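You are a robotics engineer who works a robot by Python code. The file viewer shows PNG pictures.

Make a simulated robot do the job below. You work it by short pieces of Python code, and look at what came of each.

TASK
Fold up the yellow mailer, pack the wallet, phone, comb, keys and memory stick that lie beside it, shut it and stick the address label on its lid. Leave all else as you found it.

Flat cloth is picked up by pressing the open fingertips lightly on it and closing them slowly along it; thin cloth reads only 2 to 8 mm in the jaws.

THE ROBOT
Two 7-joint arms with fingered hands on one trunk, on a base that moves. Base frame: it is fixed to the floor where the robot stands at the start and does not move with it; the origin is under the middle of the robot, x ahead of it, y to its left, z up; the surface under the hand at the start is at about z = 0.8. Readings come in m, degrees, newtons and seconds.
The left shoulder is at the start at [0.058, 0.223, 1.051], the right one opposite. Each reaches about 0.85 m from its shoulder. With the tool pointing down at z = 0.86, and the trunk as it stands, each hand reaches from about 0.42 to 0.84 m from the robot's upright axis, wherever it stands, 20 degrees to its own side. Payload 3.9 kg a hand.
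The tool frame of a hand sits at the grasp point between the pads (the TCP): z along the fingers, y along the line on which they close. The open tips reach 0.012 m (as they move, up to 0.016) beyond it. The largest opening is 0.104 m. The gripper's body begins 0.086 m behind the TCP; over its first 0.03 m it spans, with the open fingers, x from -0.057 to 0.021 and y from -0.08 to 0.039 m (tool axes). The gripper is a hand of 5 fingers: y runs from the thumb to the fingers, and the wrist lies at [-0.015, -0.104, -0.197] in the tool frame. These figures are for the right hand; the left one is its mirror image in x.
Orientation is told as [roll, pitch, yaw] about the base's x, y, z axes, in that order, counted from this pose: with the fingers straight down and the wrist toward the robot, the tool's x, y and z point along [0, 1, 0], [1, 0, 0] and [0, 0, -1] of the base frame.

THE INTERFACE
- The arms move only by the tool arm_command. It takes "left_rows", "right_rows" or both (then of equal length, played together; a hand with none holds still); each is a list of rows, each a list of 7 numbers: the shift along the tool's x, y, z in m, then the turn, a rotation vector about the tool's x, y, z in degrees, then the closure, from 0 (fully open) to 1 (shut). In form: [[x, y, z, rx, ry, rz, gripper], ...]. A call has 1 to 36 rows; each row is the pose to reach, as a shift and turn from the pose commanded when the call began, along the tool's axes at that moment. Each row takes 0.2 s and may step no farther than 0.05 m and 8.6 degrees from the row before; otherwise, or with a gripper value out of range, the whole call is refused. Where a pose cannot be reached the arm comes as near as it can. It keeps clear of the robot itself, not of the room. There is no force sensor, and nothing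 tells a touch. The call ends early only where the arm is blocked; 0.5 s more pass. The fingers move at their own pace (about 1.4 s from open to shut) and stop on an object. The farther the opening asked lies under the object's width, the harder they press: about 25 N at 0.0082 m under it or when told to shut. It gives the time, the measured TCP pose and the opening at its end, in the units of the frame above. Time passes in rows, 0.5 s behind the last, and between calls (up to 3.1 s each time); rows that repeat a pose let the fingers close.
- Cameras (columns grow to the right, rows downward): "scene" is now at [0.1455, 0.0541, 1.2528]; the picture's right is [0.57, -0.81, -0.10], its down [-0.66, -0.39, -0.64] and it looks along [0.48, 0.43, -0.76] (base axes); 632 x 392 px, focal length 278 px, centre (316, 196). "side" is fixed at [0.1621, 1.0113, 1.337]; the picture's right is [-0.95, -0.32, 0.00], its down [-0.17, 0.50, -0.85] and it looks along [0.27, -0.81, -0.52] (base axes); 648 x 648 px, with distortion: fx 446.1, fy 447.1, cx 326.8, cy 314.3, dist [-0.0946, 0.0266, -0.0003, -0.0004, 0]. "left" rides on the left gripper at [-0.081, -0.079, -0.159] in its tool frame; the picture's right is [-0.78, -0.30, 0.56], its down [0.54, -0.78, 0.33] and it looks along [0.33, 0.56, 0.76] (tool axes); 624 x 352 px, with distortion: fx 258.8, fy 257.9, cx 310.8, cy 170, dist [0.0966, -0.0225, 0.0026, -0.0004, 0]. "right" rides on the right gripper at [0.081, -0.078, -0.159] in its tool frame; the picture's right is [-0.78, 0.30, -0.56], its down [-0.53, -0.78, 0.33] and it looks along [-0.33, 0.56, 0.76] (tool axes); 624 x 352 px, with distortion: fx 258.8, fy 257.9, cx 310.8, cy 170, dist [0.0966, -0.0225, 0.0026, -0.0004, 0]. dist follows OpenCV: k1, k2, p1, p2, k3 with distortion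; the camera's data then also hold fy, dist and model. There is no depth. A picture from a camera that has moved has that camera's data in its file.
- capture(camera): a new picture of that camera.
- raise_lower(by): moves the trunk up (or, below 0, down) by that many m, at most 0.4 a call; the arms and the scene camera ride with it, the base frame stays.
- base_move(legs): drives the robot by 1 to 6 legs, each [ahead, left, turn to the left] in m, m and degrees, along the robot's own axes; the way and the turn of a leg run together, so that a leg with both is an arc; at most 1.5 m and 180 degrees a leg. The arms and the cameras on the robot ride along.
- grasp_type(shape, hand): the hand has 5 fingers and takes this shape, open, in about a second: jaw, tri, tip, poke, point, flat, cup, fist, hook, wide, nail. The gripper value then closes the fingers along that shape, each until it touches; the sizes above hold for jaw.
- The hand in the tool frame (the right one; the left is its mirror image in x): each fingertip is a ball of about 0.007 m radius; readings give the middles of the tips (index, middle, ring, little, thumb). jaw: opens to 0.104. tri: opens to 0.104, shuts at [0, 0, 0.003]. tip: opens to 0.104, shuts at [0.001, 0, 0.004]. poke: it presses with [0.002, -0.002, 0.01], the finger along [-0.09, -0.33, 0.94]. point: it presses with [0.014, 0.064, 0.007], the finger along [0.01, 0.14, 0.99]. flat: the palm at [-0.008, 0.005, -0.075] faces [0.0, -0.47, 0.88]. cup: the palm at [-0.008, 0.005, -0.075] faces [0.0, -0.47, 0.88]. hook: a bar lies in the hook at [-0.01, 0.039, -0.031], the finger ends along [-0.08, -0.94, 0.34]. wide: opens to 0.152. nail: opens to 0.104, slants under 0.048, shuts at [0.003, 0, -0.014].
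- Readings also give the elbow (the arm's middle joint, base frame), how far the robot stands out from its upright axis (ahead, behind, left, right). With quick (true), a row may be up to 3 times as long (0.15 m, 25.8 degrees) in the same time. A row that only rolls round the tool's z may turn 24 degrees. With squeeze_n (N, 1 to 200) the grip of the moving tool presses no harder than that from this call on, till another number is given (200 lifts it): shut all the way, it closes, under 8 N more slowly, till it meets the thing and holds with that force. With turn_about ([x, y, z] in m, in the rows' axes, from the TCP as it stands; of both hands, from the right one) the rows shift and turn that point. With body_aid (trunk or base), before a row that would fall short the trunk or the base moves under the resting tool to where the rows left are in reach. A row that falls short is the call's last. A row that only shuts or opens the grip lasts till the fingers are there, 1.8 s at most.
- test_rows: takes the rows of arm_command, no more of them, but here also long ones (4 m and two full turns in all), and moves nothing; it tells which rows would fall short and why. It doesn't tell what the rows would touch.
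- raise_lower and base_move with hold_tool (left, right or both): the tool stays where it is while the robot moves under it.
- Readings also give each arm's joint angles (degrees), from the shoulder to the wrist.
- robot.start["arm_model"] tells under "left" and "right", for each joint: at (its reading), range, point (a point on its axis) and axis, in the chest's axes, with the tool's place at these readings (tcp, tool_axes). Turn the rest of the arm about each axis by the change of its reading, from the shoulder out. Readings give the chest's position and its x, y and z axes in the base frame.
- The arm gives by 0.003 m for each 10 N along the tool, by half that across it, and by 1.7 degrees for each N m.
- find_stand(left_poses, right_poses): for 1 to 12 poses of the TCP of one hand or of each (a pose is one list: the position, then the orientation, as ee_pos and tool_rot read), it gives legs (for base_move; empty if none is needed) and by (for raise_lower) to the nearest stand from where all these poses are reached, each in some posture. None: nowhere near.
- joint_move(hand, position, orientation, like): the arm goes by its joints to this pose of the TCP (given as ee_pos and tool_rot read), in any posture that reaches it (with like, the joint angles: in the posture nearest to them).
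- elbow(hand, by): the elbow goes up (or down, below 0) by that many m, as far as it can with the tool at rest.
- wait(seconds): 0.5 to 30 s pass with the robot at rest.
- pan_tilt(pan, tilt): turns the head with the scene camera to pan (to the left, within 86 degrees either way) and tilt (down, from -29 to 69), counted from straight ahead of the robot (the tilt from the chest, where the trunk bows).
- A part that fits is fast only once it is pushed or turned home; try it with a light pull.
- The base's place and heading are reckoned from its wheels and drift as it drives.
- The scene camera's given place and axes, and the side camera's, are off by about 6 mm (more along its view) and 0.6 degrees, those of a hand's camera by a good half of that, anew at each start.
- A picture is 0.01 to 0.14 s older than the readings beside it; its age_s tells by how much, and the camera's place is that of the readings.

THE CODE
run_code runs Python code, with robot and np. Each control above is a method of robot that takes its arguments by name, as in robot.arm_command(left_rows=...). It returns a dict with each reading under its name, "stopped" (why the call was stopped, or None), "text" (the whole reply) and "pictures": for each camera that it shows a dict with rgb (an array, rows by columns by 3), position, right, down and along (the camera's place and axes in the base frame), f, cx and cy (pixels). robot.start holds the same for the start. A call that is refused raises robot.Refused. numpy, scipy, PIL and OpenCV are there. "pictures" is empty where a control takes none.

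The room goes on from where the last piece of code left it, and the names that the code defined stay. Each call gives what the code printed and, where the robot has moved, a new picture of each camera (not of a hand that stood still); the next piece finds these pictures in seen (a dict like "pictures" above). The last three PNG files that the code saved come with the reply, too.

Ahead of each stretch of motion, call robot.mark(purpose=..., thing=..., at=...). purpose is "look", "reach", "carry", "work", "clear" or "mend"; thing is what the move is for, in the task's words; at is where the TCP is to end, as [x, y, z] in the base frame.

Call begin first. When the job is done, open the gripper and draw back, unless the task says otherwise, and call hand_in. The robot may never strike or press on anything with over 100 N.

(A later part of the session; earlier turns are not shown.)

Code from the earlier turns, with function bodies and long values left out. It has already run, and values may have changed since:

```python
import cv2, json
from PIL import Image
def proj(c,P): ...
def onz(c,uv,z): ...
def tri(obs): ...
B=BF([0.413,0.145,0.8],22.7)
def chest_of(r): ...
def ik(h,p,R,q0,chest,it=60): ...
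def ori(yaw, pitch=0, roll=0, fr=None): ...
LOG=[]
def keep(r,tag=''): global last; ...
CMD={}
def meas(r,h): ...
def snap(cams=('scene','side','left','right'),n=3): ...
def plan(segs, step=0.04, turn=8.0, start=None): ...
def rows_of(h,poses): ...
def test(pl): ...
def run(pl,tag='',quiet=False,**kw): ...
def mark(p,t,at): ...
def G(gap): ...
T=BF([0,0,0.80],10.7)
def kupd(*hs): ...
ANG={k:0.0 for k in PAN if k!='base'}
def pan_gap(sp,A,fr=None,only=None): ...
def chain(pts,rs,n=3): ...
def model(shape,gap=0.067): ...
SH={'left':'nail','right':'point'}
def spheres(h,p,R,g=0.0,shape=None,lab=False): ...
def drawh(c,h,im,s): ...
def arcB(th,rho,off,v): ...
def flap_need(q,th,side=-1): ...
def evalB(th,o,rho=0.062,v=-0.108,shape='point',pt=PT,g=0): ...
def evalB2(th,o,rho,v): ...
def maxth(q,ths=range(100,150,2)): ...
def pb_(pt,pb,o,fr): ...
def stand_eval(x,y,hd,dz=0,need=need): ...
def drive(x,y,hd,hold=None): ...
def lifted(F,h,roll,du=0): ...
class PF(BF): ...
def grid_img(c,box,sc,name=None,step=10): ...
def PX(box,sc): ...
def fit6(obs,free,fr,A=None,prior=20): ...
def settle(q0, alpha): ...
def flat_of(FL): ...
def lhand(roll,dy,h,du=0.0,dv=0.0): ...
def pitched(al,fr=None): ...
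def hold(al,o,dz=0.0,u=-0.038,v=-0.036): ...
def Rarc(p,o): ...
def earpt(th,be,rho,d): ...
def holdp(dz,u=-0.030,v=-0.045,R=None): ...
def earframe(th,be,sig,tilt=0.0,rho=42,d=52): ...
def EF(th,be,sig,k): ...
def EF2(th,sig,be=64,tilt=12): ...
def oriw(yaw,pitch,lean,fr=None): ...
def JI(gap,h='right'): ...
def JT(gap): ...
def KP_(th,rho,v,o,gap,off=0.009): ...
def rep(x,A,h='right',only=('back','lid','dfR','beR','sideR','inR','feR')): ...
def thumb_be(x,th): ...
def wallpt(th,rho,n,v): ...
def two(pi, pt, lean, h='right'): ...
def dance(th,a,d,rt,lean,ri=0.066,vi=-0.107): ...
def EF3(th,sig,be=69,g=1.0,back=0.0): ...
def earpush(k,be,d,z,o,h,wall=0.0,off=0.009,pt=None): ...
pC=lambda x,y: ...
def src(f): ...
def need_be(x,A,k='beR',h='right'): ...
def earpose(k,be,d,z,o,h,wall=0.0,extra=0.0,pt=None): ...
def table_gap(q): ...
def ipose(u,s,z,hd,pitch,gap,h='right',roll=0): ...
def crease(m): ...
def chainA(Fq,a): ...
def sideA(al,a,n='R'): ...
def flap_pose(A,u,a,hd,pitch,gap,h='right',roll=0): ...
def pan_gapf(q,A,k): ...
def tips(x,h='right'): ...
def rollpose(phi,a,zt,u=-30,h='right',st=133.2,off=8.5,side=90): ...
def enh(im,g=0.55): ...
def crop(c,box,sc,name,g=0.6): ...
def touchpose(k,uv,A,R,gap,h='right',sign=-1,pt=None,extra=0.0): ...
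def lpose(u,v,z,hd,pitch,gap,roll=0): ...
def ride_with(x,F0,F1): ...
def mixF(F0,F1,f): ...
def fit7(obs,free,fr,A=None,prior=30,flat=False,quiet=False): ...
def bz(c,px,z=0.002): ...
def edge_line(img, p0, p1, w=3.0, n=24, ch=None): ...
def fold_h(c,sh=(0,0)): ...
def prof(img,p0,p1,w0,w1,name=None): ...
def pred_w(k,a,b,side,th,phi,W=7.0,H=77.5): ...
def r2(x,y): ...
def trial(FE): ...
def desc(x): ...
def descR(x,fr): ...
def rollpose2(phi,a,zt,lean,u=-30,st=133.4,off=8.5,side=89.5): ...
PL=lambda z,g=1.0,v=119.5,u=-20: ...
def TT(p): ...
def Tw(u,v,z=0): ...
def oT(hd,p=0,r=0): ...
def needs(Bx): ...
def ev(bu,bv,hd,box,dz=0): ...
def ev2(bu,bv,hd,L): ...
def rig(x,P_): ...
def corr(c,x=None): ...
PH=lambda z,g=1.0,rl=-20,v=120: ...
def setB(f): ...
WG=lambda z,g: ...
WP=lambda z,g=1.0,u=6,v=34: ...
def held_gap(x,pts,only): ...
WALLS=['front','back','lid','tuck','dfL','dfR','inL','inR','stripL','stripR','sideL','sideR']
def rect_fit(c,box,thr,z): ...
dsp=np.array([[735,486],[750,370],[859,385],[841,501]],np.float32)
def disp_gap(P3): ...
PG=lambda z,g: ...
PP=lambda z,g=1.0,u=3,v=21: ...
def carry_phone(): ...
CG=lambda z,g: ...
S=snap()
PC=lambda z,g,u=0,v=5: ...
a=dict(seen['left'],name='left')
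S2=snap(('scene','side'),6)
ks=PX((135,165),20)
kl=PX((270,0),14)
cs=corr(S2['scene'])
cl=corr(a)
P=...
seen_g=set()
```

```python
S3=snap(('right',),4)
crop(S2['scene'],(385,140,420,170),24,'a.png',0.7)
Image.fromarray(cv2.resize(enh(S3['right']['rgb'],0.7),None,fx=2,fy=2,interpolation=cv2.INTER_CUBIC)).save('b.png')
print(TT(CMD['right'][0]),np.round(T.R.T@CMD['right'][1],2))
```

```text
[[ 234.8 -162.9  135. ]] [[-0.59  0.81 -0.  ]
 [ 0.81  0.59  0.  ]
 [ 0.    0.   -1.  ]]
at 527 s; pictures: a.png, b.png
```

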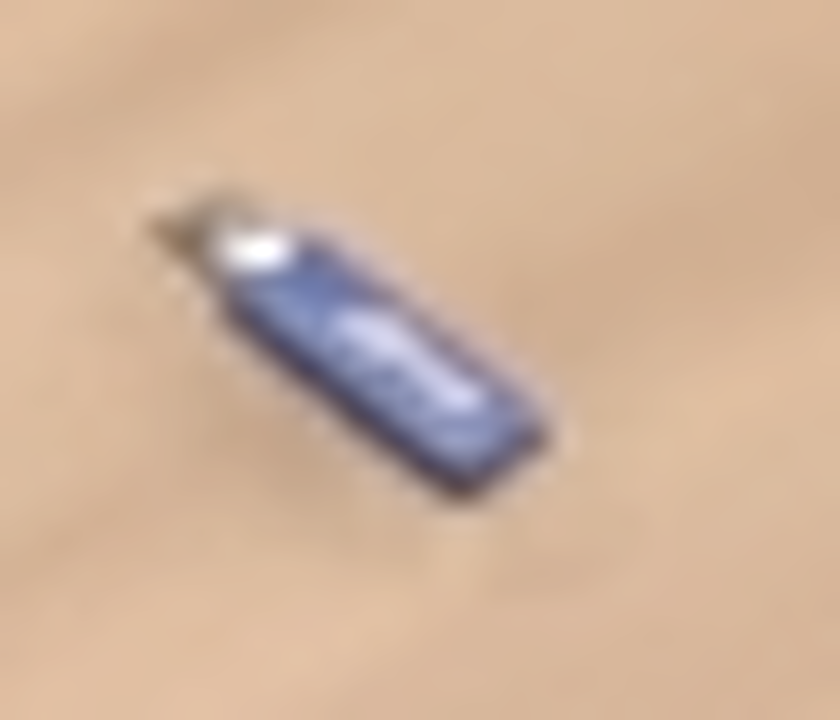

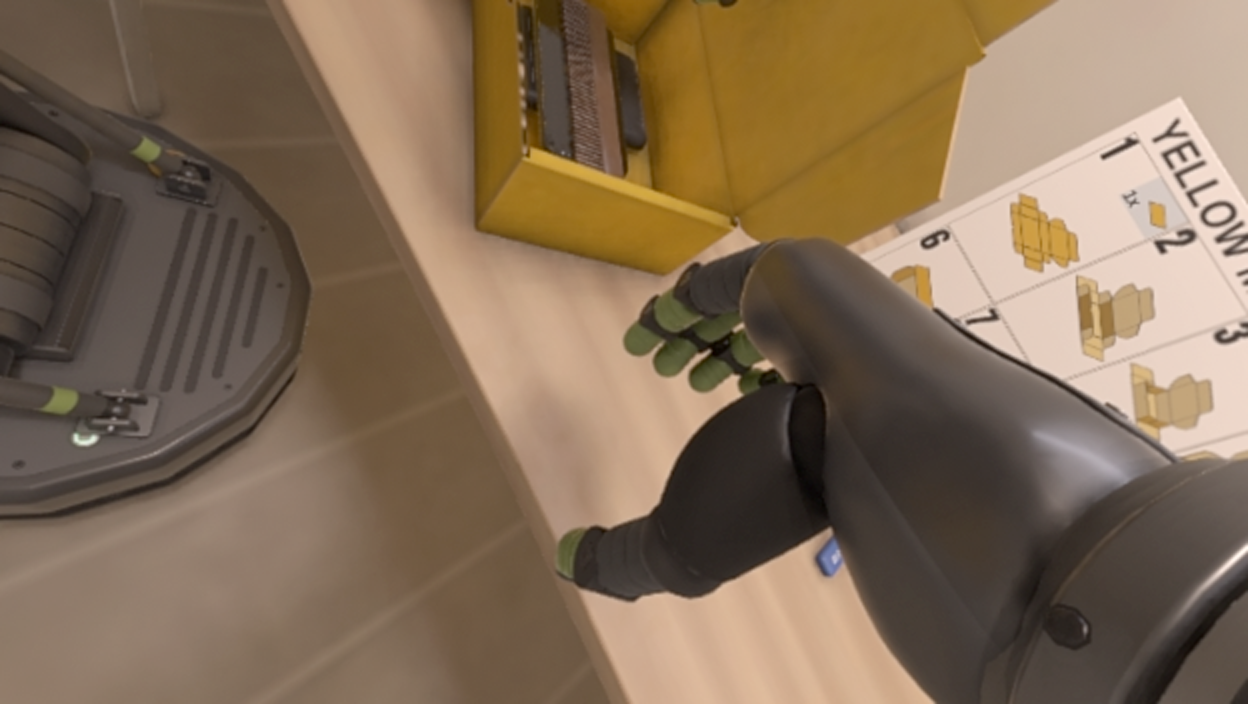

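```python
kk=PX((385,140),24)
pts={'nearL':(462,478),'nearR':(548,428),'farR':(318,238),'farL':(232,290),'plug':(195,205)}
for k,p in pts.items(): print(k,TT(onz(cs,kk(*p),0.8075)))
cr=corr(S3['right'])
print('right cam near end',TT(onz(cr,[(409,279),(414,287)],0.8075)))
for hd in (-90,-75,-60):
  for z in (50,-7):
    x=(Tw(470,-345,z),oT(hd),0.6)
    pl=plan([dict(right=(Tw(400,-290,120),oT(hd+25),0.5)),dict(right=x)])
    t=robot.test_rows(right_rows=rows_of('right',pl['right'][-36:]));print(hd,z,len(pl['right']),t['text'][:260].replace('\n',' | '))
```

```text
nearL [[ 444.8 -335.8    7. ]]
nearR [[ 444.2 -351.2    7. ]]
farR [[ 485.8 -352.2    7. ]]
farL [[ 485.9 -336.2    7. ]]
plug [[ 499.7 -343.5    7. ]]
right cam near end [[ 441.8 -335.1    7. ]
 [ 443.3 -348.9    7. ]]
-90 50 17 every row is in reach | right fingertips at the last pose, as now bent (base frame): [[0.549, -0.285, 0.847], [0.533, -0.289, 0.847], [0.517, -0.293, 0.851], [0.502, -0.298, 0.864], [0.527, -0.203, 0.847]]
-90 -7 17 every row is in reach | right fingertips at the last pose, as now bent (base frame): [[0.549, -0.285, 0.79], [0.532, -0.289, 0.79], [0.517, -0.293, 0.794], [0.502, -0.298, 0.807], [0.527, -0.203, 0.79]]
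-75 50 15 every row is in reach | right fingertips at the last pose, as now bent (base frame): [[0.559, -0.28, 0.847], [0.544, -0.288, 0.847], [0.53, -0.296, 0.851], [0.517, -0.305, 0.864], [0.516, -0.207, 0.847]]
-75 -7 15 every row is in reach | right fingertips at the last pose, as now bent (base frame): [[0.559, -0.28, 0.79], [0.544, -0.288, 0.79], [0.53, -0.296, 0.794], [0.516, -0.305, 0.807], [0.516, -0.207, 0.79]]
-60 50 13 every row is in reach | right fingertips at the last pose, as now bent (base frame): [[0.567, -0.273, 0.847], [0.555, -0.284, 0.847], [0.543, -0.295, 0.851], [0.533, -0.307, 0.864], [0.507, -0.213, 0.848]]
-60 -7 13 every row is in reach | right fingertips at the last pose, as now bent (base frame): [[0.567, -0.273, 0.79], [0.554, -0.284, 0.79], [0.543, -0.296, 0.794], [0.532, -0.308, 0.807], [0.507, -0.213, 0.791]]
at 527 s; pictures: scene, side
```

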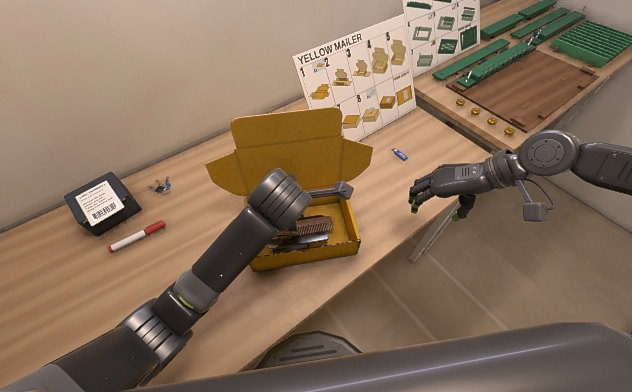

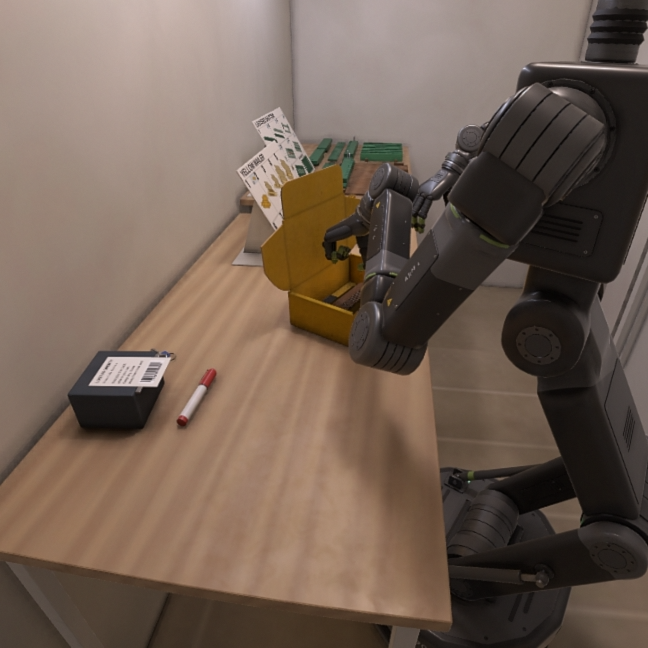

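```python
print(WALLS,ANG)
def armpath(h,ps,q0=None):
    q=np.array(q0 if q0 is not None else last[h+'_joint angles'],float);ch=chest_of(last) if False else CH;out=[]
    for x in ps:
        q,e,m,pts=ik(h,x[0],x[1],q,ch,it=25);out.append((q.copy(),e,m,pts.copy()))
    return out
print([k for k in last if 'chest' in k or 'trunk' in k])
```

```text
['front', 'back', 'lid', 'tuck', 'dfL', 'dfR', 'inL', 'inR', 'stripL', 'stripR', 'sideL', 'sideR'] {'front': 89.94168581422093, 'back': 84.73129523010324, 'lid': 0.8481544169549247, 'tuck': 0.0, 'feL': 90, 'beL': 90, 'dfL': 3, 'sideL': 90, 'stripL': 90, 'inL': 90, 'feR': 90, 'beR': 90, 'dfR': 13.826911859037105, 'sideR': 90, 'stripR': 90, 'inR': 90}
['trunk travel left (down, up)', 'chest position', 'chest axes']
at 527 s; pictures: none, as the robot has not moved
```

```python
def armpath(h,ps,q0=None):
    q=np.array(q0 if q0 is not None else last[h+'_joint angles'],float);ch=chest_of(last);out=[]
    for x in ps:
        q,e,m,pts=ik(h,x[0],x[1],q,ch,it=14);out.append((q.copy(),e,m,pts.copy()))
    return out
def armsph(pts):
    e=pts[3];w=pts[5]
    return np.array([list(e+(w-e)*f)+[0.062-0.018*f] for f in np.linspace(0,1,8)])
def clear(pl,shape={},A=None,every=1):
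    A=A or ANG
    for h in pl:
        ap=armpath(h,pl[h]);print(h)
        for i,(x,(q,e,m,pts)) in enumerate(zip(pl[h],ap)):
            if i%every and i!=len(ap)-1: continue
            s=spheres(h,*x,shape=shape.get(h));g=pan_gap(s,A,only=WALLS);k=min(g,key=lambda k:g[k][0]);a_=armsph(pts);g2=pan_gap(a_,A,only=WALLS);k2=min(g2,key=lambda k:g2[k][0])
            t=T.b(s[:,:3])*1000;dg=min(np.hypot(max(0,-cv2.pointPolygonTest(dsp,(float(a),float(b)),True)),max(0,c-71))-r_*1000 for (a,b,c),r_ in zip(t,s[:,3]))
            print(' ',i,TT(x[0])[0].round(),'hand',k,g[k][0],'arm',k2,g2[k2][0],'disp',round(dg),'tab',table_gap(np.r_[s,a_]),'e%.4f m%.0f'%(e,m),q.round())
KG=lambda z,g,u=784,v=308.5,hd=-50:(Tw(u,v,z),oT(hd),g)
SG=lambda z,g,u=467,v=-344,hd=-90:(Tw(u,v,z),oT(hd),g)
segs=[dict(left=(B.w(np.array([-12,150,125])/1000),ori(-3),G(0.08)),right=(Tw(290,-260,135),oT(0),G(0.08)),step=0.045),
      dict(left=(B.w(np.array([-5,270,125])/1000),ori(-8),G(0.065)),right=(Tw(350,-325,120),oT(-35),G(0.06)),step=0.045),
      dict(left=(Tw(720,310,105),oT(-45),G(0.05)),right=(Tw(435,-344,85),oT(-78),G(0.04)),step=0.045),
      dict(left=KG(50,G(0.045)),right=SG(35,G(0.03)),step=0.03)]
pl=plan(segs);clear(pl,dict(left='nail',right='nail'))
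```

```text
right
  0 [ 246. -182.  135.] hand dfR 118 arm dfR 264 disp 695 tab 124 e0.0000 m29 [  95.   84. -118.  114.  107.  -38.  -43.]
  1 [ 257. -202.  135.] hand dfR 112 arm dfR 264 disp 705 tab 124 e0.0000 m29 [  96.   83. -118.  112.  103.  -36.  -34.]
  2 [ 268. -221.  135.] hand dfR 113 arm dfR 263 disp 717 tab 124 e0.0000 m28 [  96.   82. -119.  110.   98.  -33.  -25.]
  3 [ 279. -241.  135.] hand dfR 121 arm dfR 261 disp 730 tab 124 e0.0000 m28 [  97.   81. -119.  108.   93.  -32.  -14.]
  4 [ 290. -260.  135.] hand dfR 135 arm dfR 257 disp 744 tab 124 e0.0000 m28 [  97.   79. -119.  105.   87.  -31.   -3.]
  5 [ 302. -273.  132.] hand dfR 147 arm dfR 248 disp 755 tab 122 e0.0000 m27 [  97.   77. -120.  104.   78.  -30.   11.]
  6 [ 314. -286.  129.] hand dfR 158 arm dfR 237 disp 756 tab 118 e0.0000 m27 [  96.   74. -120.  102.   70.  -31.   25.]
  7 [ 326. -299.  126.] hand dfR 158 arm dfR 225 disp 744 tab 116 e0.0000 m28 [  95.   72. -119.  100.   63.  -33.   37.]
  8 [ 338. -312.  123.] hand dfR 139 arm dfR 213 disp 732 tab 114 e0.0000 m29 [  93.   69. -118.   97.   58.  -35.   48.]
  9 [ 350. -325.  120.] hand dfR 123 arm dfR 201 disp 723 tab 114 e0.0000 m30 [  92.   66. -117.   94.   55.  -39.   57.]
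  10 [ 364. -328.  114.] hand dfR 104 arm dfR 180 disp 706 tab 110 e0.0000 m32 [  90.   62. -115.   92.   51.  -43.   67.]
  11 [ 378. -331.  108.] hand dfR 91 arm dfR 159 disp 692 tab 107 e0.0000 m33 [  89.   58. -114.   89.   49.  -47.   76.]
  12 [ 392. -334.  102.] hand dfR 86 arm dfR 139 disp 680 tab 103 e0.0000 m34 [  87.   54. -113.   86.   49.  -52.   83.]
  13 [ 407. -338.   97.] hand dfR 91 arm dfR 121 disp 671 tab 99 e0.0000 m34 [  86.   49. -113.   81.   49.  -56.   88.]
  14 [ 421. -341.   91.] hand dfR 101 arm dfR 105 disp 665 tab 96 e0.0000 m35 [  85.   45. -112.   75.   51.  -60.   93.]
  15 [ 435. -344.   85.] hand dfR 91 arm dfR 94 disp 662 tab 90 e0.0000 m36 [  83.   40. -111.   69.   53.  -63.   97.]
  16 [ 446. -344.   68.] hand dfR 78 arm dfR 82 disp 656 tab 73 e0.0000 m37 [  81.   35. -110.   62.   54.  -64.   99.]
  17 [ 456. -344.   52.] hand dfR 70 arm dfR 74 disp 651 tab 57 e0.0000 m37 [  78.   31. -110.   54.   55.  -64.  100.]
  18 [ 467. -344.   35.] hand dfR 68 arm dfR 62 disp 648 tab 40 e0.0000 m38 [  76.   25. -109.   45.   57.  -64.  100.]
left
  0 [444. 108. 117.] hand lid 36 arm sideL 135 disp 351 tab 96 e0.0000 m12 [  24.    9.  -48.  118.   -5. -103.   49.]
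  1 [454. 132. 119.] hand lid 38 arm sideL 147 disp 329 tab 96 e0.0000 m13 [  22.   13.  -45.  122.   -2. -102.   47.]
  2 [464. 156. 121.] hand stripL 35 arm sideL 160 disp 308 tab 98 e0.0000 m14 [  21.   17.  -42.  125.    1. -101.   46.]
  3 [474. 180. 123.] hand stripL 32 arm sideL 176 disp 287 tab 102 e0.0000 m15 [  19.   21.  -39.  128.    4. -100.   45.]
  4 [484. 204. 125.] hand dfL 39 arm tuck 185 disp 267 tab 108 e0.0000 m14 [ 17.  26. -36. 130.   8. -98.  43.]
  5 [496. 225. 125.] hand dfL 38 arm tuck 191 disp 248 tab 115 e0.0000 m13 [ 15.  30. -32. 131.  12. -95.  41.]
  6 [508. 246. 125.] hand dfL 37 arm dfL 196 disp 229 tab 114 e0.0000 m13 [ 13.  34. -28. 131.  16. -92.  40.]
  7 [520. 267. 125.] hand dfL 45 arm dfL 200 disp 211 tab 114 e0.0000 m13 [ 11.  38. -24. 131.  21. -89.  38.]
  8 [532. 288. 125.] hand dfL 60 arm dfL 206 disp 194 tab 114 e0.0000 m13 [  9.  42. -20. 131.  25. -85.  36.]
  9 [544. 308. 125.] hand dfL 78 arm dfL 215 disp 178 tab 116 e0.0000 m14 [  6.  46. -16. 130.  30. -81.  33.]
  10 [573. 309. 122.] hand dfL 80 arm dfL 202 disp 153 tab 114 e0.0000 m20 [  9.  46. -16. 124.  33. -77.  29.]
  11 [602. 309. 118.] hand dfL 89 arm dfL 192 disp 129 tab 112 e0.0000 m26 [ 13.  47. -17. 118.  37. -74.  23.]
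  12 [632. 309. 115.] hand dfL 102 arm dfL 186 disp 108 tab 110 e0.0000 m33 [ 16.  46. -18. 111.  40. -71.  18.]
  13 [661. 310. 112.] hand dfL 119 arm dfL 185 disp 91 tab 109 e0.0000 m40 [ 21.  46. -19. 104.  44. -69.  12.]
  14 [691. 310. 108.] hand dfL 123 arm dfL 188 disp 79 tab 108 e0.0000 m48 [ 25.  45. -20.  96.  47. -67.   5.]
  15 [720. 310. 105.] hand dfL 123 arm dfL 195 disp 69 tab 105 e0.0000 m49 [ 30.  43. -21.  88.  50. -66.  -2.]
  16 [741. 310.  87.] hand dfL 119 arm dfL 196 disp 46 tab 88 e0.0000 m52 [ 32.  41. -23.  80.  52. -63.  -9.]
  17 [763. 309.  68.] hand dfL 120 arm dfL 202 disp 25 tab 71 e0.0000 m55 [ 36.  39. -24.  71.  55. -60. -16.]
  18 [784. 308.  50.] hand dfL 128 arm dfL 207 disp 16 tab 54 e0.0000 m58 [ 40.  36. -25.  60.  57. -57. -25.]
at 527 s; pictures: none, as the robot has not moved
```

```python
print(dsp)
def dgap(h,x,shape=None):
    s,lab=spheres(h,*x,shape=shape,lab=True);t=T.b(s[:,:3])*1000
    d=np.array([np.hypot(max(0,-cv2.pointPolygonTest(dsp,(float(a),float(b)),True)),max(0,c-71))-r_*1000 for (a,b,c),r_ in zip(t,s[:,3])]);i=d.argmin();return round(d[i]),lab[i],t[i].round()
for hd in (-50,-30,0):
    for z in (50,30,14): print(hd,z,dgap('left',KG(z,G(0.045),hd=hd),'nail'),dgap('left',KG(z,G(0.045),hd=hd),'jaw'))
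```

```text
[[735. 486.]
 [750. 370.]
 [859. 385.]
 [841. 501.]]
-50 50 (16, np.str_('thumb'), array([753., 346.,  64.])) (25, np.str_('thumb'), array([761., 336.,  72.]))
-50 30 (16, np.str_('thumb'), array([753., 346.,  44.])) (24, np.str_('thumb'), array([761., 336.,  75.]))
-50 14 (16, np.str_('thumb'), array([753., 346.,  28.])) (23, np.str_('thumb'), array([761., 336.,  66.]))
-30 50 (27, np.str_('curl'), array([807., 348.,  91.])) (34, np.str_('thumb'), array([753., 327.,  72.]))
-30 30 (21, np.str_('curl'), array([807., 348.,  71.])) (32, np.str_('thumb'), array([753., 327.,  75.]))
-30 14 (21, np.str_('curl'), array([807., 348.,  55.])) (31, np.str_('thumb'), array([753., 327.,  66.]))
0 50 (20, np.str_('curl'), array([784., 355.,  91.])) (19, np.str_('fing'), array([814., 352.,  65.]))
0 30 (12, np.str_('curl'), array([784., 355.,  71.])) (18, np.str_('fing'), array([822., 353.,  75.]))
0 14 (12, np.str_('curl'), array([784., 355.,  55.])) (16, np.str_('fing'), array([817., 354.,  73.]))
at 527 s; pictures: none, as the robot has not moved
```

```python
print(rep((CMD['left'][0],CMD['left'][1],0.0),ANG,'left',only=WALLS), pan_gap(spheres('left',CMD['left'][0],CMD['left'][1],0.0,shape='jaw'),ANG,only=['lid','back']))
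mark('reach','keys',KG(50,0)[0])
keep(robot.grasp_type(shape='tri',hand='left'));CMD['left'][2]=0;SH['left']='jaw'
keep(robot.grasp_type(shape='nail',hand='right'));CMD['right'][2]=0;SH['right']='nail'
pl=plan(segs);t=test(pl)
if 'short' not in t['text']:
    r=run(pl,'to keys+stick',squeeze_n=20);kupd('left','right')
    print(r['left_fingertips'],r['right_fingertips'])
```

```text
low 104 index | front 29th back 38in lid 25in tuck 67in dfL 71cu sideL 86cu stripL 83cu inL 83cu dfR 126in sideR 139th stripR 132th inR 132th {'back': (36, 68), 'lid': (24, 68)}
TEST 19 every row is in reach
left fingertips at the last pose, as now bent (base frame): [[0.751, 0.412, 0.846], [0.764, 0.425, 0.845], [0.722, 0.479, 0.905], [0.728, 0.488, 0.911], [0.666, 0.491, 0.848]]
right fingertips at the last pose, as now bent (base frame): [[0.543, -0.302, 0.834], [0.522, -0.243, 0.883], [0.506, -0.243, 0.89], [0.495, -0.243, 0.896], [0.52, -0.186, 0.834]]
t 534.9 rows 19
  left box [209.2 376.6  50.4] err mm [-1.  -0.5  0.4] rot err 0.4 gap 0.0452 q [38.8, 35.9, -24.3, 62.2, 56.4, -57.9, -23.4]
  right box [ 215.5 -345.9   34.2] err mm [-1.3  2.5 -0.8] rot err 0.4 gap 0.0296 q [75.3, 26.2, -107.7, 46.6, 55.2, -64.3, 101.0]
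[[-0.0091, 0.0287, 0.0044], [0.0089, 0.0286, 0.0042], [0.0246, -0.0066, -0.0561], [0.0359, -0.0077, -0.062], [-0.0006, -0.0307, 0.0031]] [[0.0023, 0.0225, -0.0137], [-0.0092, -0.0045, -0.0474], [-0.0246, -0.0074, -0.0553], [-0.0359, -0.0082, -0.0622], [0.0025, -0.0239, -0.0154]]
at 535 s; pictures: scene, right, left, side
```

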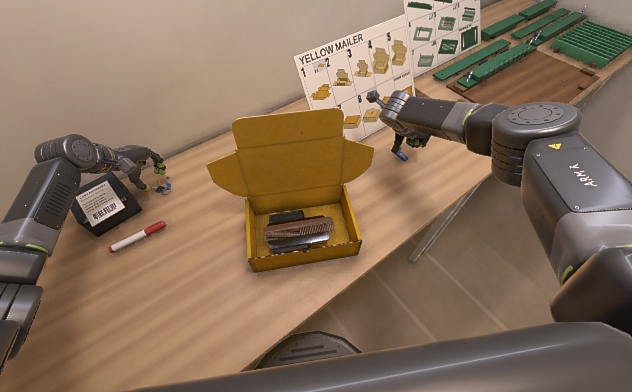

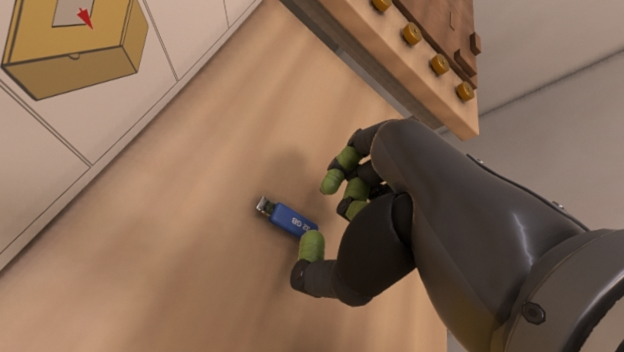

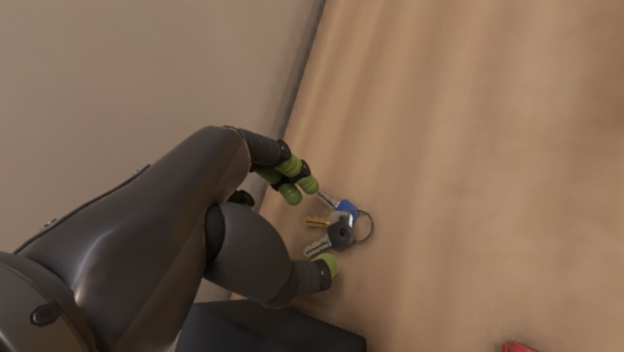

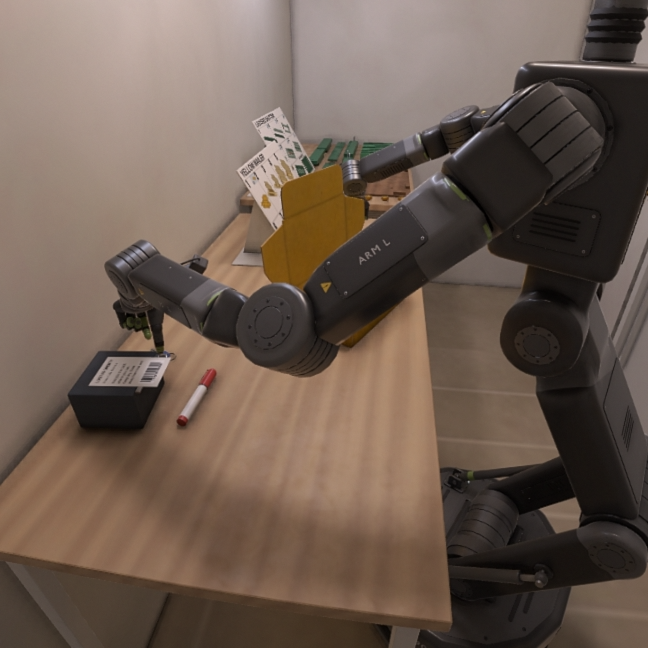

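```python
SK=snap(('left','right','scene'),8)
crop(SK['left'],(295,180,385,270),12,'a.png',0.6);crop(SK['right'],(245,160,355,270),9,'b.png',0.6)
crop(SK['scene'],(380,125,430,175),16,'c.png',0.6)
```

```text
at 535 s; pictures: a.png, b.png, c.png
```

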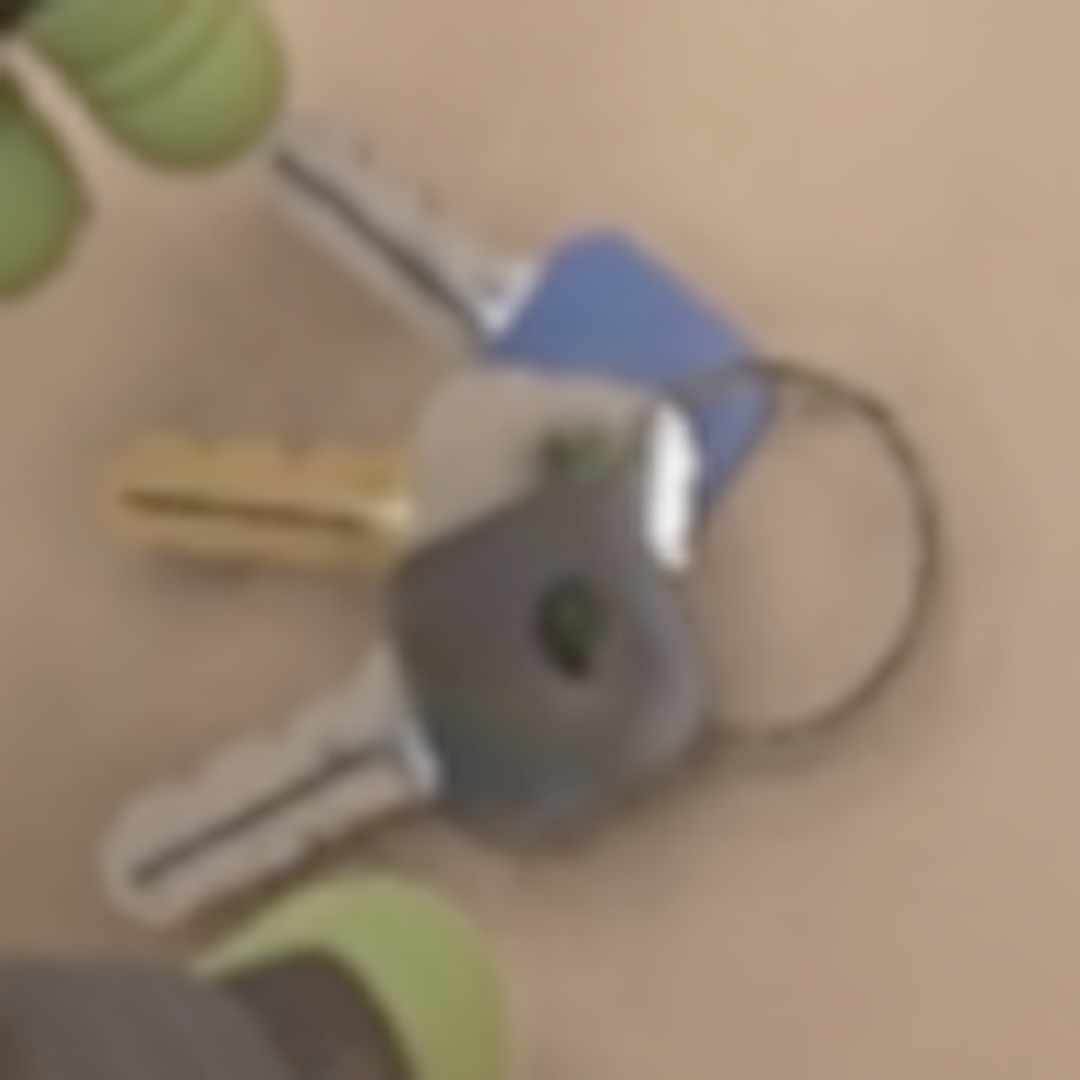

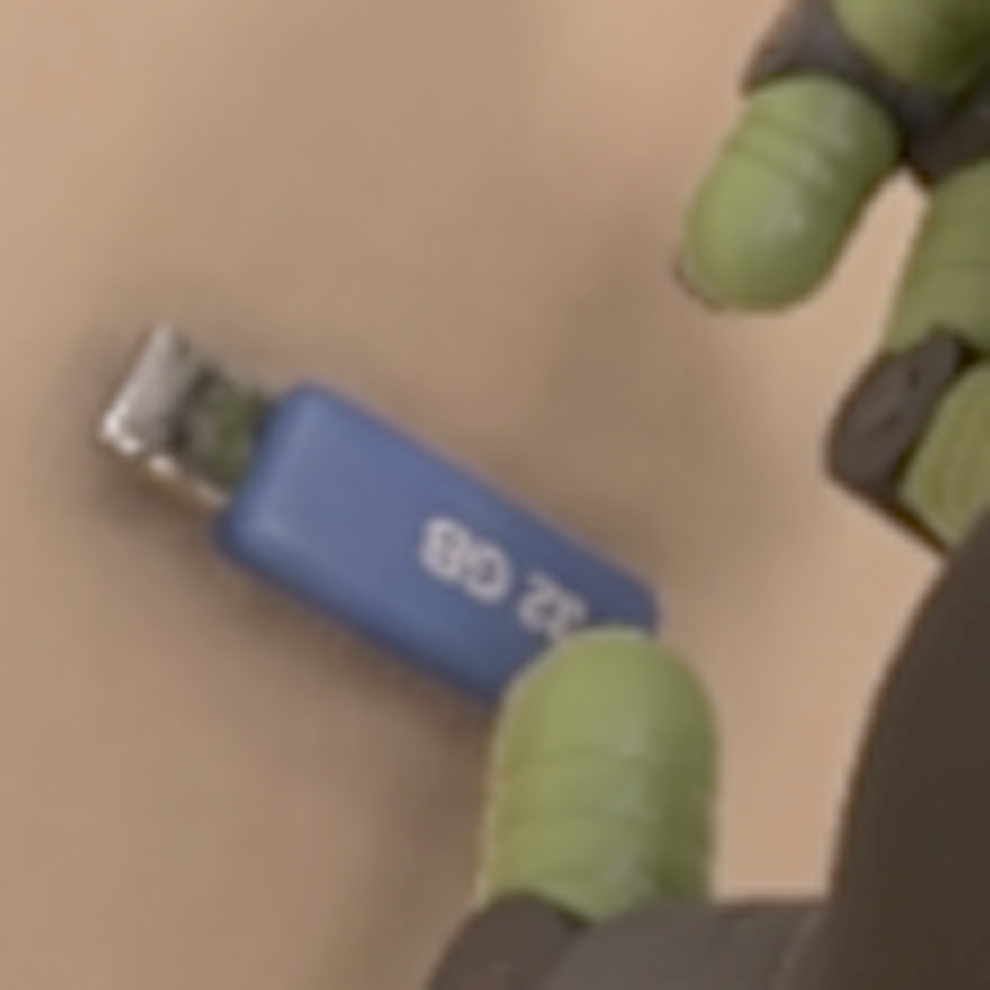

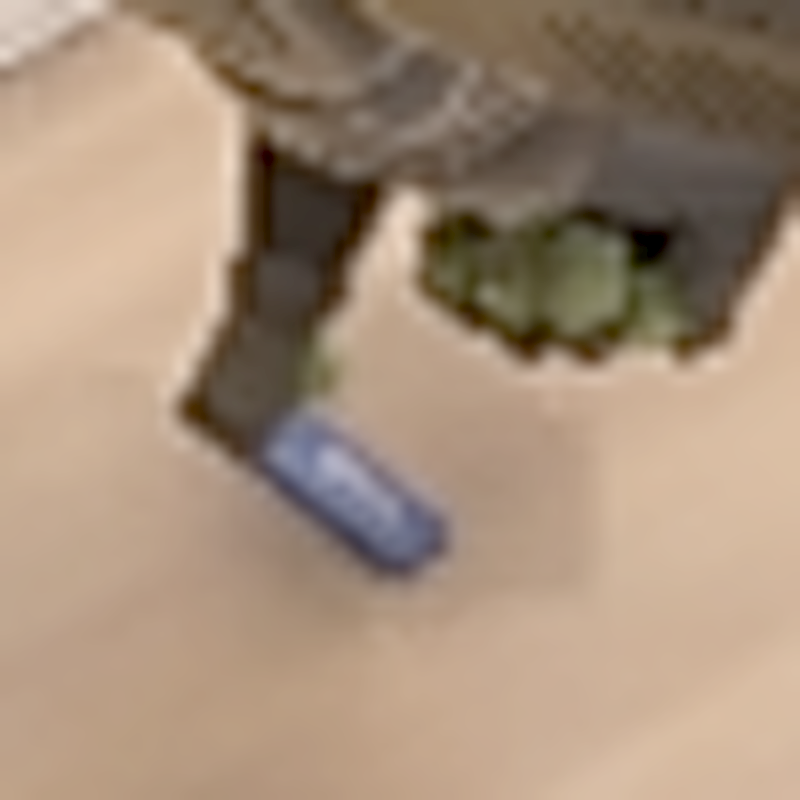

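```python
k2=PX((295,180),12);c2=corr(SK['left'])
P2={'dark tip':((130,885),(140,665)),'gold tip':((108,492),(360,360)),'blue tip':((280,135),(675,125)),'dark L':((485,835),(335,735)),'dark T':((395,590),(430,515)),'dark R':((600,470),(595,505)),'dark B':((705,720),(510,735)),'blue c':((605,228),(770,335)),'blue c2':((775,385),(770,500)),'hole':((568,625),(487,605)),'ring f':((935,545),(700,700)),'silv c':((435,385),(520,425)),'silv r':((645,390),(650,440))}
for k,(p,q) in P2.items():
    w,e=tri([(c2,k2(*p)),(cl,kl(*q))]);print(k,TT(w),e,'| z3',TT(onz(c2,k2(*p),0.8035)),'z7',TT(onz(c2,k2(*p),0.8075)))
k3=PX((245,160),9);c3=corr(SK['right'])
for k,p in {'farR':(300,385),'farL':(228,520),'nearR':(660,590),'plugR':(165,325),'plugL':(102,425),'midL top':(470,665),'midL bot':(480,700)}.items(): print(k,TT(onz(c3,k3(*p),0.8075)),TT(onz(c3,k3(*p),0.8025)))
for h,c in(('left',c2),('right',c3)):
    p,R=meas(last,h);ft=np.array(last[h+'_fingertips']);uv=proj(c,ft@R.T+p);o=(295,180) if h=='left' else (245,160);s_=12 if h=='left' else 9
    print(h,np.round((uv-o+0.5)*s_))
```

```text
dark tip [[813.4 334.3   5.7]] [0.0004, 0.0004] | z3 [[815.4 334.2   3. ]] z7 [[812.6 333.8   7. ]]
gold tip [[827.9 306.2   2.6]] [0.0006, 0.0006] | z3 [[827.5 306.8   3. ]] z7 [[824.5 306.9   7. ]]
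blue tip [[822.8 274.8  -0. ]] [0.0004, 0.0004] | z3 [[820.6 275.8   3. ]] z7 [[817.7 276.5   7. ]]
dark L [[785.4 322.9   5.7]] [0.0004, 0.0004] | z3 [[787.  322.7   3. ]] z7 [[784.7 322.4   7. ]]
dark T [[797.2 307.8   6.3]] [0.0004, 0.0004] | z3 [[799.2 308.1   3. ]] z7 [[796.7 308.2   7. ]]
dark R [[783.7 296.4   5.3]] [0.0002, 0.0002] | z3 [[784.9 296.    3. ]] z7 [[782.8 296.3   7. ]]
dark B [[772.3 311.3   3.4]] [0.0005, 0.0005] | z3 [[772.5 310.8   3. ]] z7 [[770.6 310.8   7. ]]
blue c [[790.6 278.4   0.8]] [0.0003, 0.0003] | z3 [[789.4 278.4   3. ]] z7 [[787.1 279.1   7. ]]
blue c2 [[774.1 286.5   1.1]] [0.0005, 0.0005] | z3 [[773.1 287.3   3. ]] z7 [[771.1 287.7   7. ]]
hole [[782.7 307.4   6.2]] [0.0002, 0.0002] | z3 [[784.5 307.2   3. ]] z7 [[782.3 307.2   7. ]]
ring f [[758.6 297.1   3.6]] [0.0015, 0.0015] | z3 [[759.2 295.5   3. ]] z7 [[757.5 295.8   7. ]]
silv c [[797.5 295.4   6.7]] [0.0024, 0.0024] | z3 [[800.3 292.7   3. ]] z7 [[797.8 293.    7. ]]
silv r [[780.2 290.4   8.1]] [0.0002, 0.0002] | z3 [[782.9 289.6   3. ]] z7 [[780.8 290.    7. ]]
farR [[ 485.8 -351.4    7. ]] [[ 484.1 -353.9    2. ]]
farL [[ 486.9 -337.     7. ]] [[ 485.2 -339.1    2. ]]
nearR [[ 443.8 -352.7    7. ]] [[ 440.9 -355.1    2. ]]
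plugR [[ 499.6 -349.7    7. ]] [[ 498.2 -352.1    2. ]]
plugL [[ 500.7 -338.8    7. ]] [[ 499.3 -340.9    2. ]]
midL top [[ 460.3 -336.6    7. ]] [[ 457.8 -338.6    2. ]]
midL bot [[ 458.1 -334.2    7. ]] [[ 455.7 -336.2    2. ]]
left [[  230.    87.]
 [   21.   226.]
 [ -806.   706.]
 [-1075.   827.]
 [  428.  1046.]]
right [[ 748.  241.]
 [1080.  517.]
 [1330.  649.]
 [1540.  729.]
 [ 588.  768.]]
at 535 s; pictures: none, as the robot has not moved
```

```python
th=np.array([774.0,321.0]);fi=np.array([805.5,293.0]);d=fi-th;print(np.linalg.norm(d),np.degrees(np.arctan2(d[1],d[0])))
kc=(th+fi)/2+[-1.0,0.3]
KG=lambda z,g,u=kc[0],v=kc[1],hd=-40:(Tw(u,v,z),oT(hd),g)
print(dgap('left',KG(40,0.0),'jaw'))
mark('reach','keys',KG(11,0)[0])
pl=plan([dict(left=KG(40,G(0.045)),n=2)])
r=run(pl,'keys line up',quiet=True)
keep(robot.grasp_type(shape='tip',hand='left'));CMD['left'][2]=0
pl=plan([dict(left=KG(26,G(0.042)),n=5)])
r=run(pl,'keys hover');print(r['left_fingertips'])
SK2=snap(('left',),6);crop(SK2['left'],(285,165,385,275),10,'a.png',0.6)
```

```text
42.14558102577303 -41.6335393365702
(17, np.str_('thumb'), array([744., 345.,  57.]))
t 538.6 rows 5
  left box [215.7 377.8  24.9] err mm [ 0.7 -0.3 -1.1] rot err 0.3 gap 0.0435 q [37.3, 33.6, -24.5, 60.8, 48.1, -53.2, -11.9]
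  right box [ 215.6 -345.7   34.1] err mm [ 0.   0.2 -0.1] rot err 0.0 gap 0.0296 q [75.2, 26.2, -107.7, 46.6, 55.2, -64.3, 101.0]
[[-0.0002, 0.0282, 0.004], [0.0087, -0.0044, -0.0468], [0.0245, -0.0069, -0.0553], [0.0359, -0.0077, -0.062], [0.0003, -0.0297, 0.0034]]
at 539 s; pictures: scene, left, side, a.png
```

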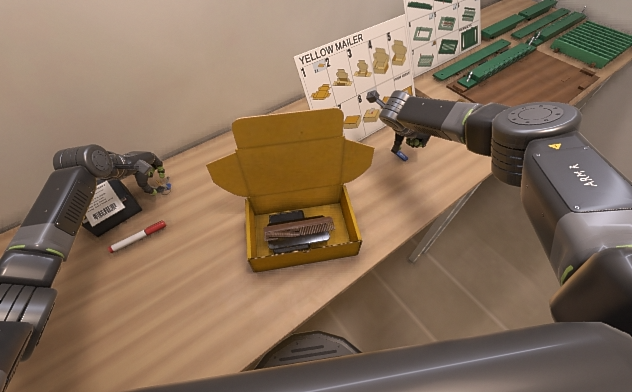

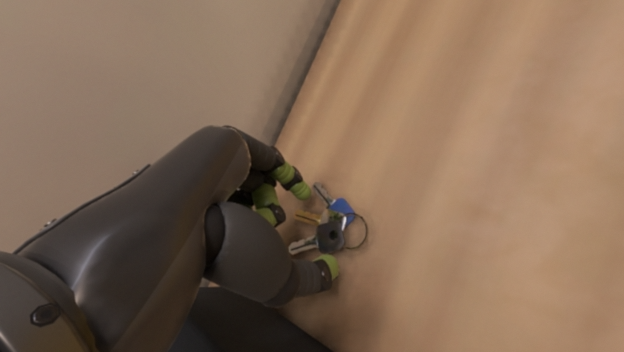

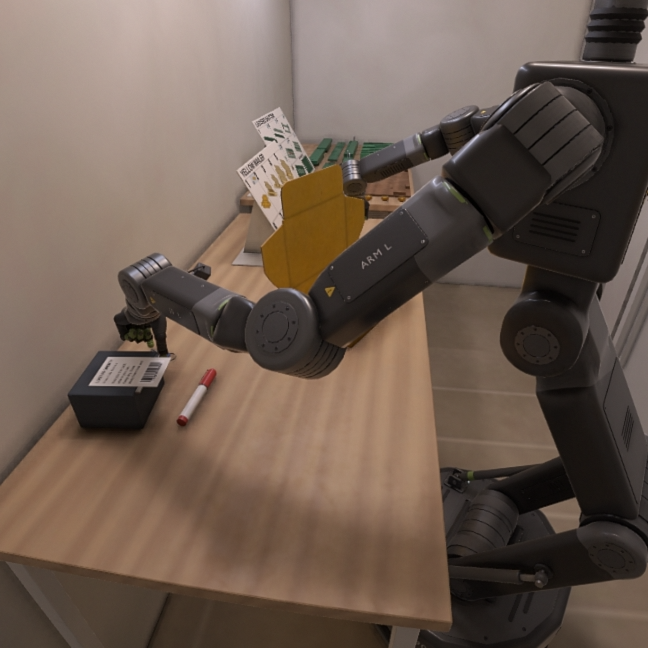

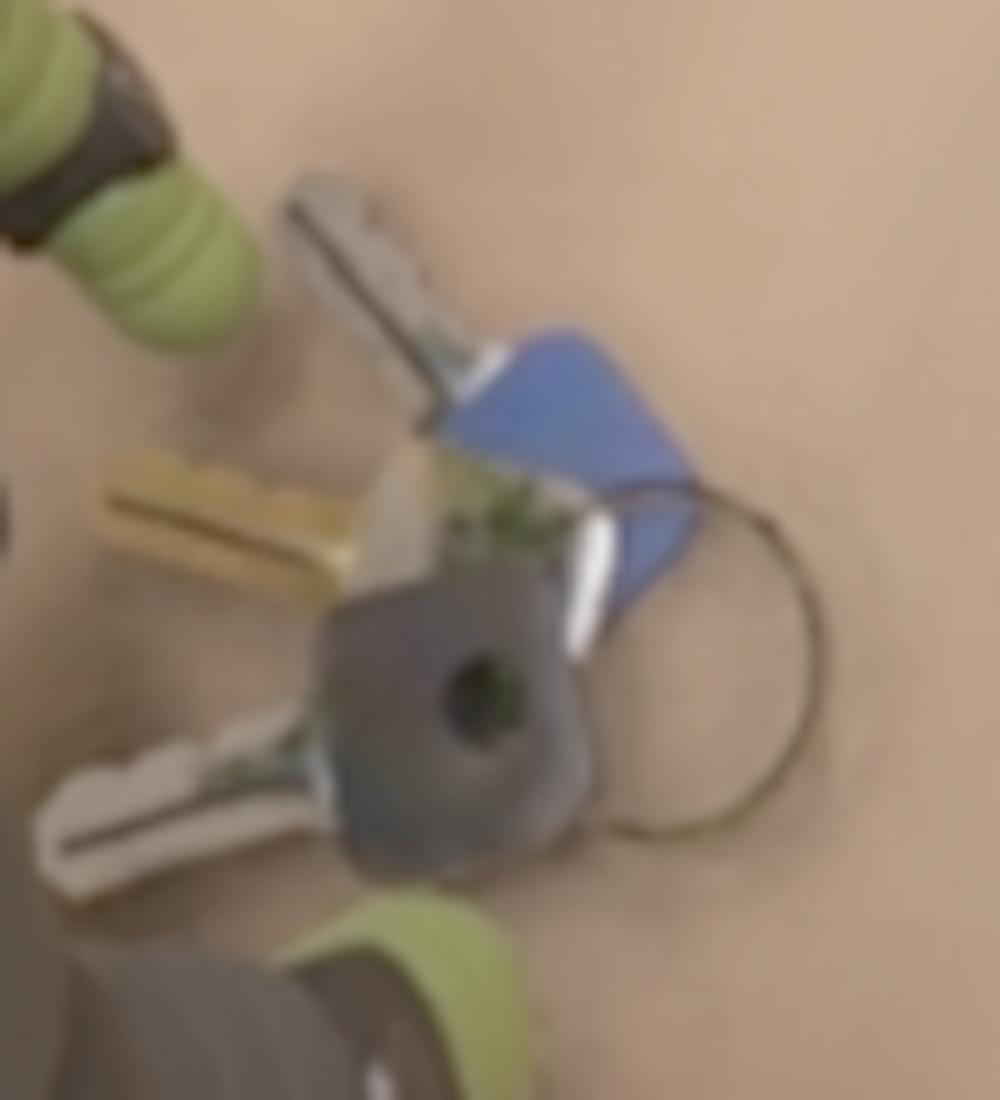

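```python
c4=corr(SK2['left']);p,R=meas(last,'left');ft=np.array(last['left_fingertips'])[[0,4]]
o=np.array([285,165]);s_=10
f=lambda P:(proj(c4,P)-o+0.5)*s_-0.5
print('pred',f(ft@R.T+p).round())
im=enh(grid_img(SK2['left'],(285,165,385,275),10),0.6).copy()
for y,col in ((0.025,(255,0,0)),(0.021,(0,0,255))):
    for sg,rr in((1,0.007),(-1,0.008)):
        c_=p+R@np.array([0,sg*y-0.0007,0.004]);c_[2]=0.8055
        cir=np.array([c_+rr*np.array([np.cos(t),np.sin(t),0]) for t in np.linspace(0,6.3,30)])
        cv2.polylines(im,[f(cir).astype(np.int32)],False,col,2)
for q in f(ft@R.T+p): cv2.circle(im,tuple(int(v) for v in q),6,(255,0,0),-1)
Image.fromarray(im).save('a.png')
k4=PX((285,165),10)
for k,q in {'dark T':(325,620),'dark L':(365,865),'dark B':(585,800),'gold root R':(358,495),'silv c':(415,440),'blue root':(420,420),'hole':(483,697)}.items(): print(k,TT(onz(c4,k4(*q),0.8055)))
```

```text
pred [[ 194.  306.]
 [ 429. 1036.]]
dark T [[798.1 307.    5. ]]
dark L [[786.  321.8   5. ]]
dark B [[771.1 309.7   5. ]]
gold root R [[799.9 297.    5. ]]
silv c [[796.9 291.    5. ]]
blue root [[797.2 289.4   5. ]]
hole [[782.2 306.6   5. ]]
at 539 s; pictures: a.png
```

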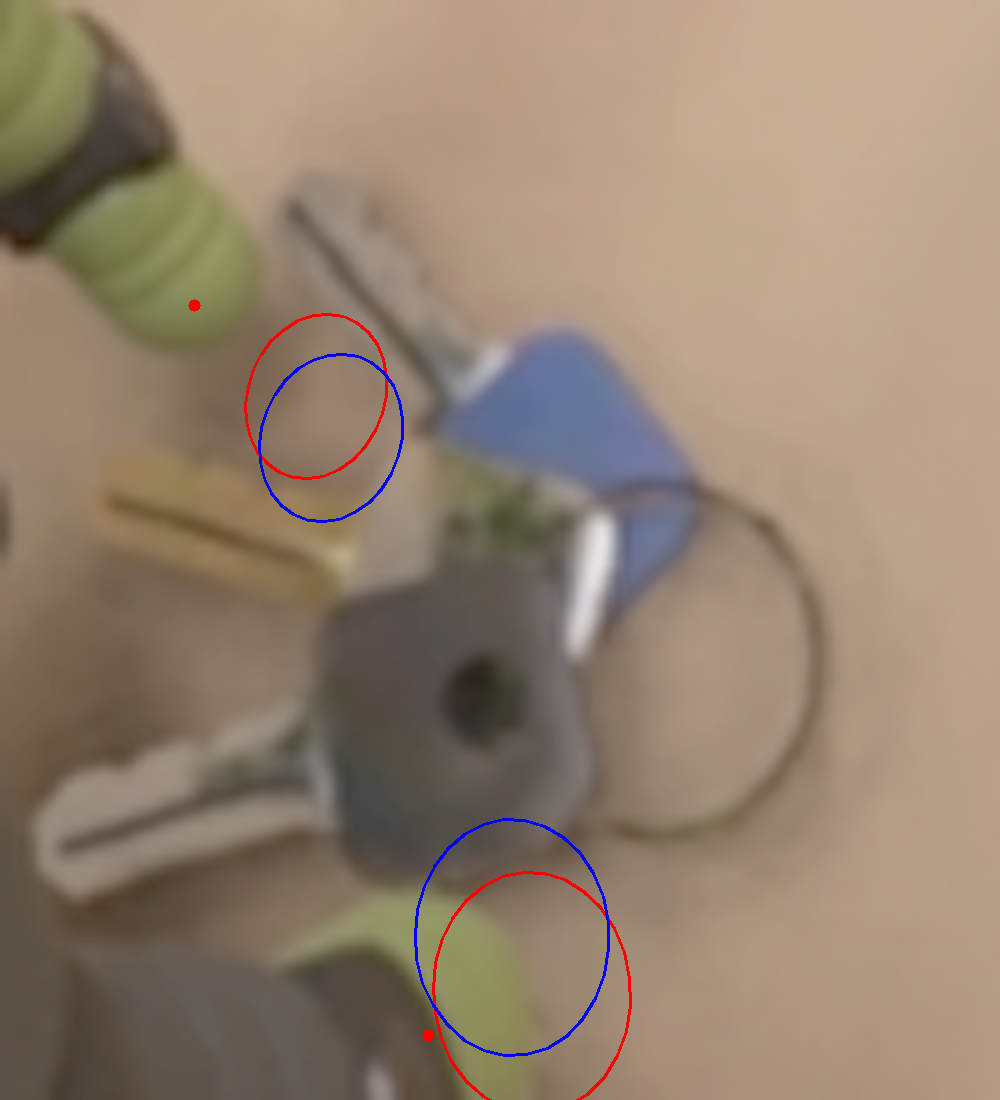

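```python
kc2=kc+(-1.3)*np.array([np.cos(np.radians(-40)),np.sin(np.radians(-40))])
KG=lambda z,g,u=kc2[0],v=kc2[1],hd=-40:(Tw(u,v,z),oT(hd),g)
pl=plan([dict(left=KG(17,G(0.037))),dict(left=KG(10.5,G(0.037)))])
r=run(pl,'keys down');print(r['left_fingertips'])
crop(dict(robot.capture(camera='left')['pictures']['left']),(275,155,385,275),9,'a.png',0.6)
```

```text
t 539.4 rows 2
  left box [214.3 378.3  11.1] err mm [ 0.6 -0.1  0.6] rot err 0.3 gap 0.0388 q [36.5, 33.0, -24.5, 59.2, 48.2, -51.3, -13.0]
  right box [ 215.5 -345.8   34.2] err mm [-0.1  0.2 -0. ] rot err 0.0 gap 0.0296 q [75.2, 26.2, -107.7, 46.6, 55.2, -64.3, 101.0]
[[0.0003, 0.0254, 0.0038], [0.0087, -0.0044, -0.0468], [0.0245, -0.0069, -0.0553], [0.0359, -0.0076, -0.0616], [0.0006, -0.0258, 0.0031]]
at 539 s; pictures: scene, left, side, a.png
```

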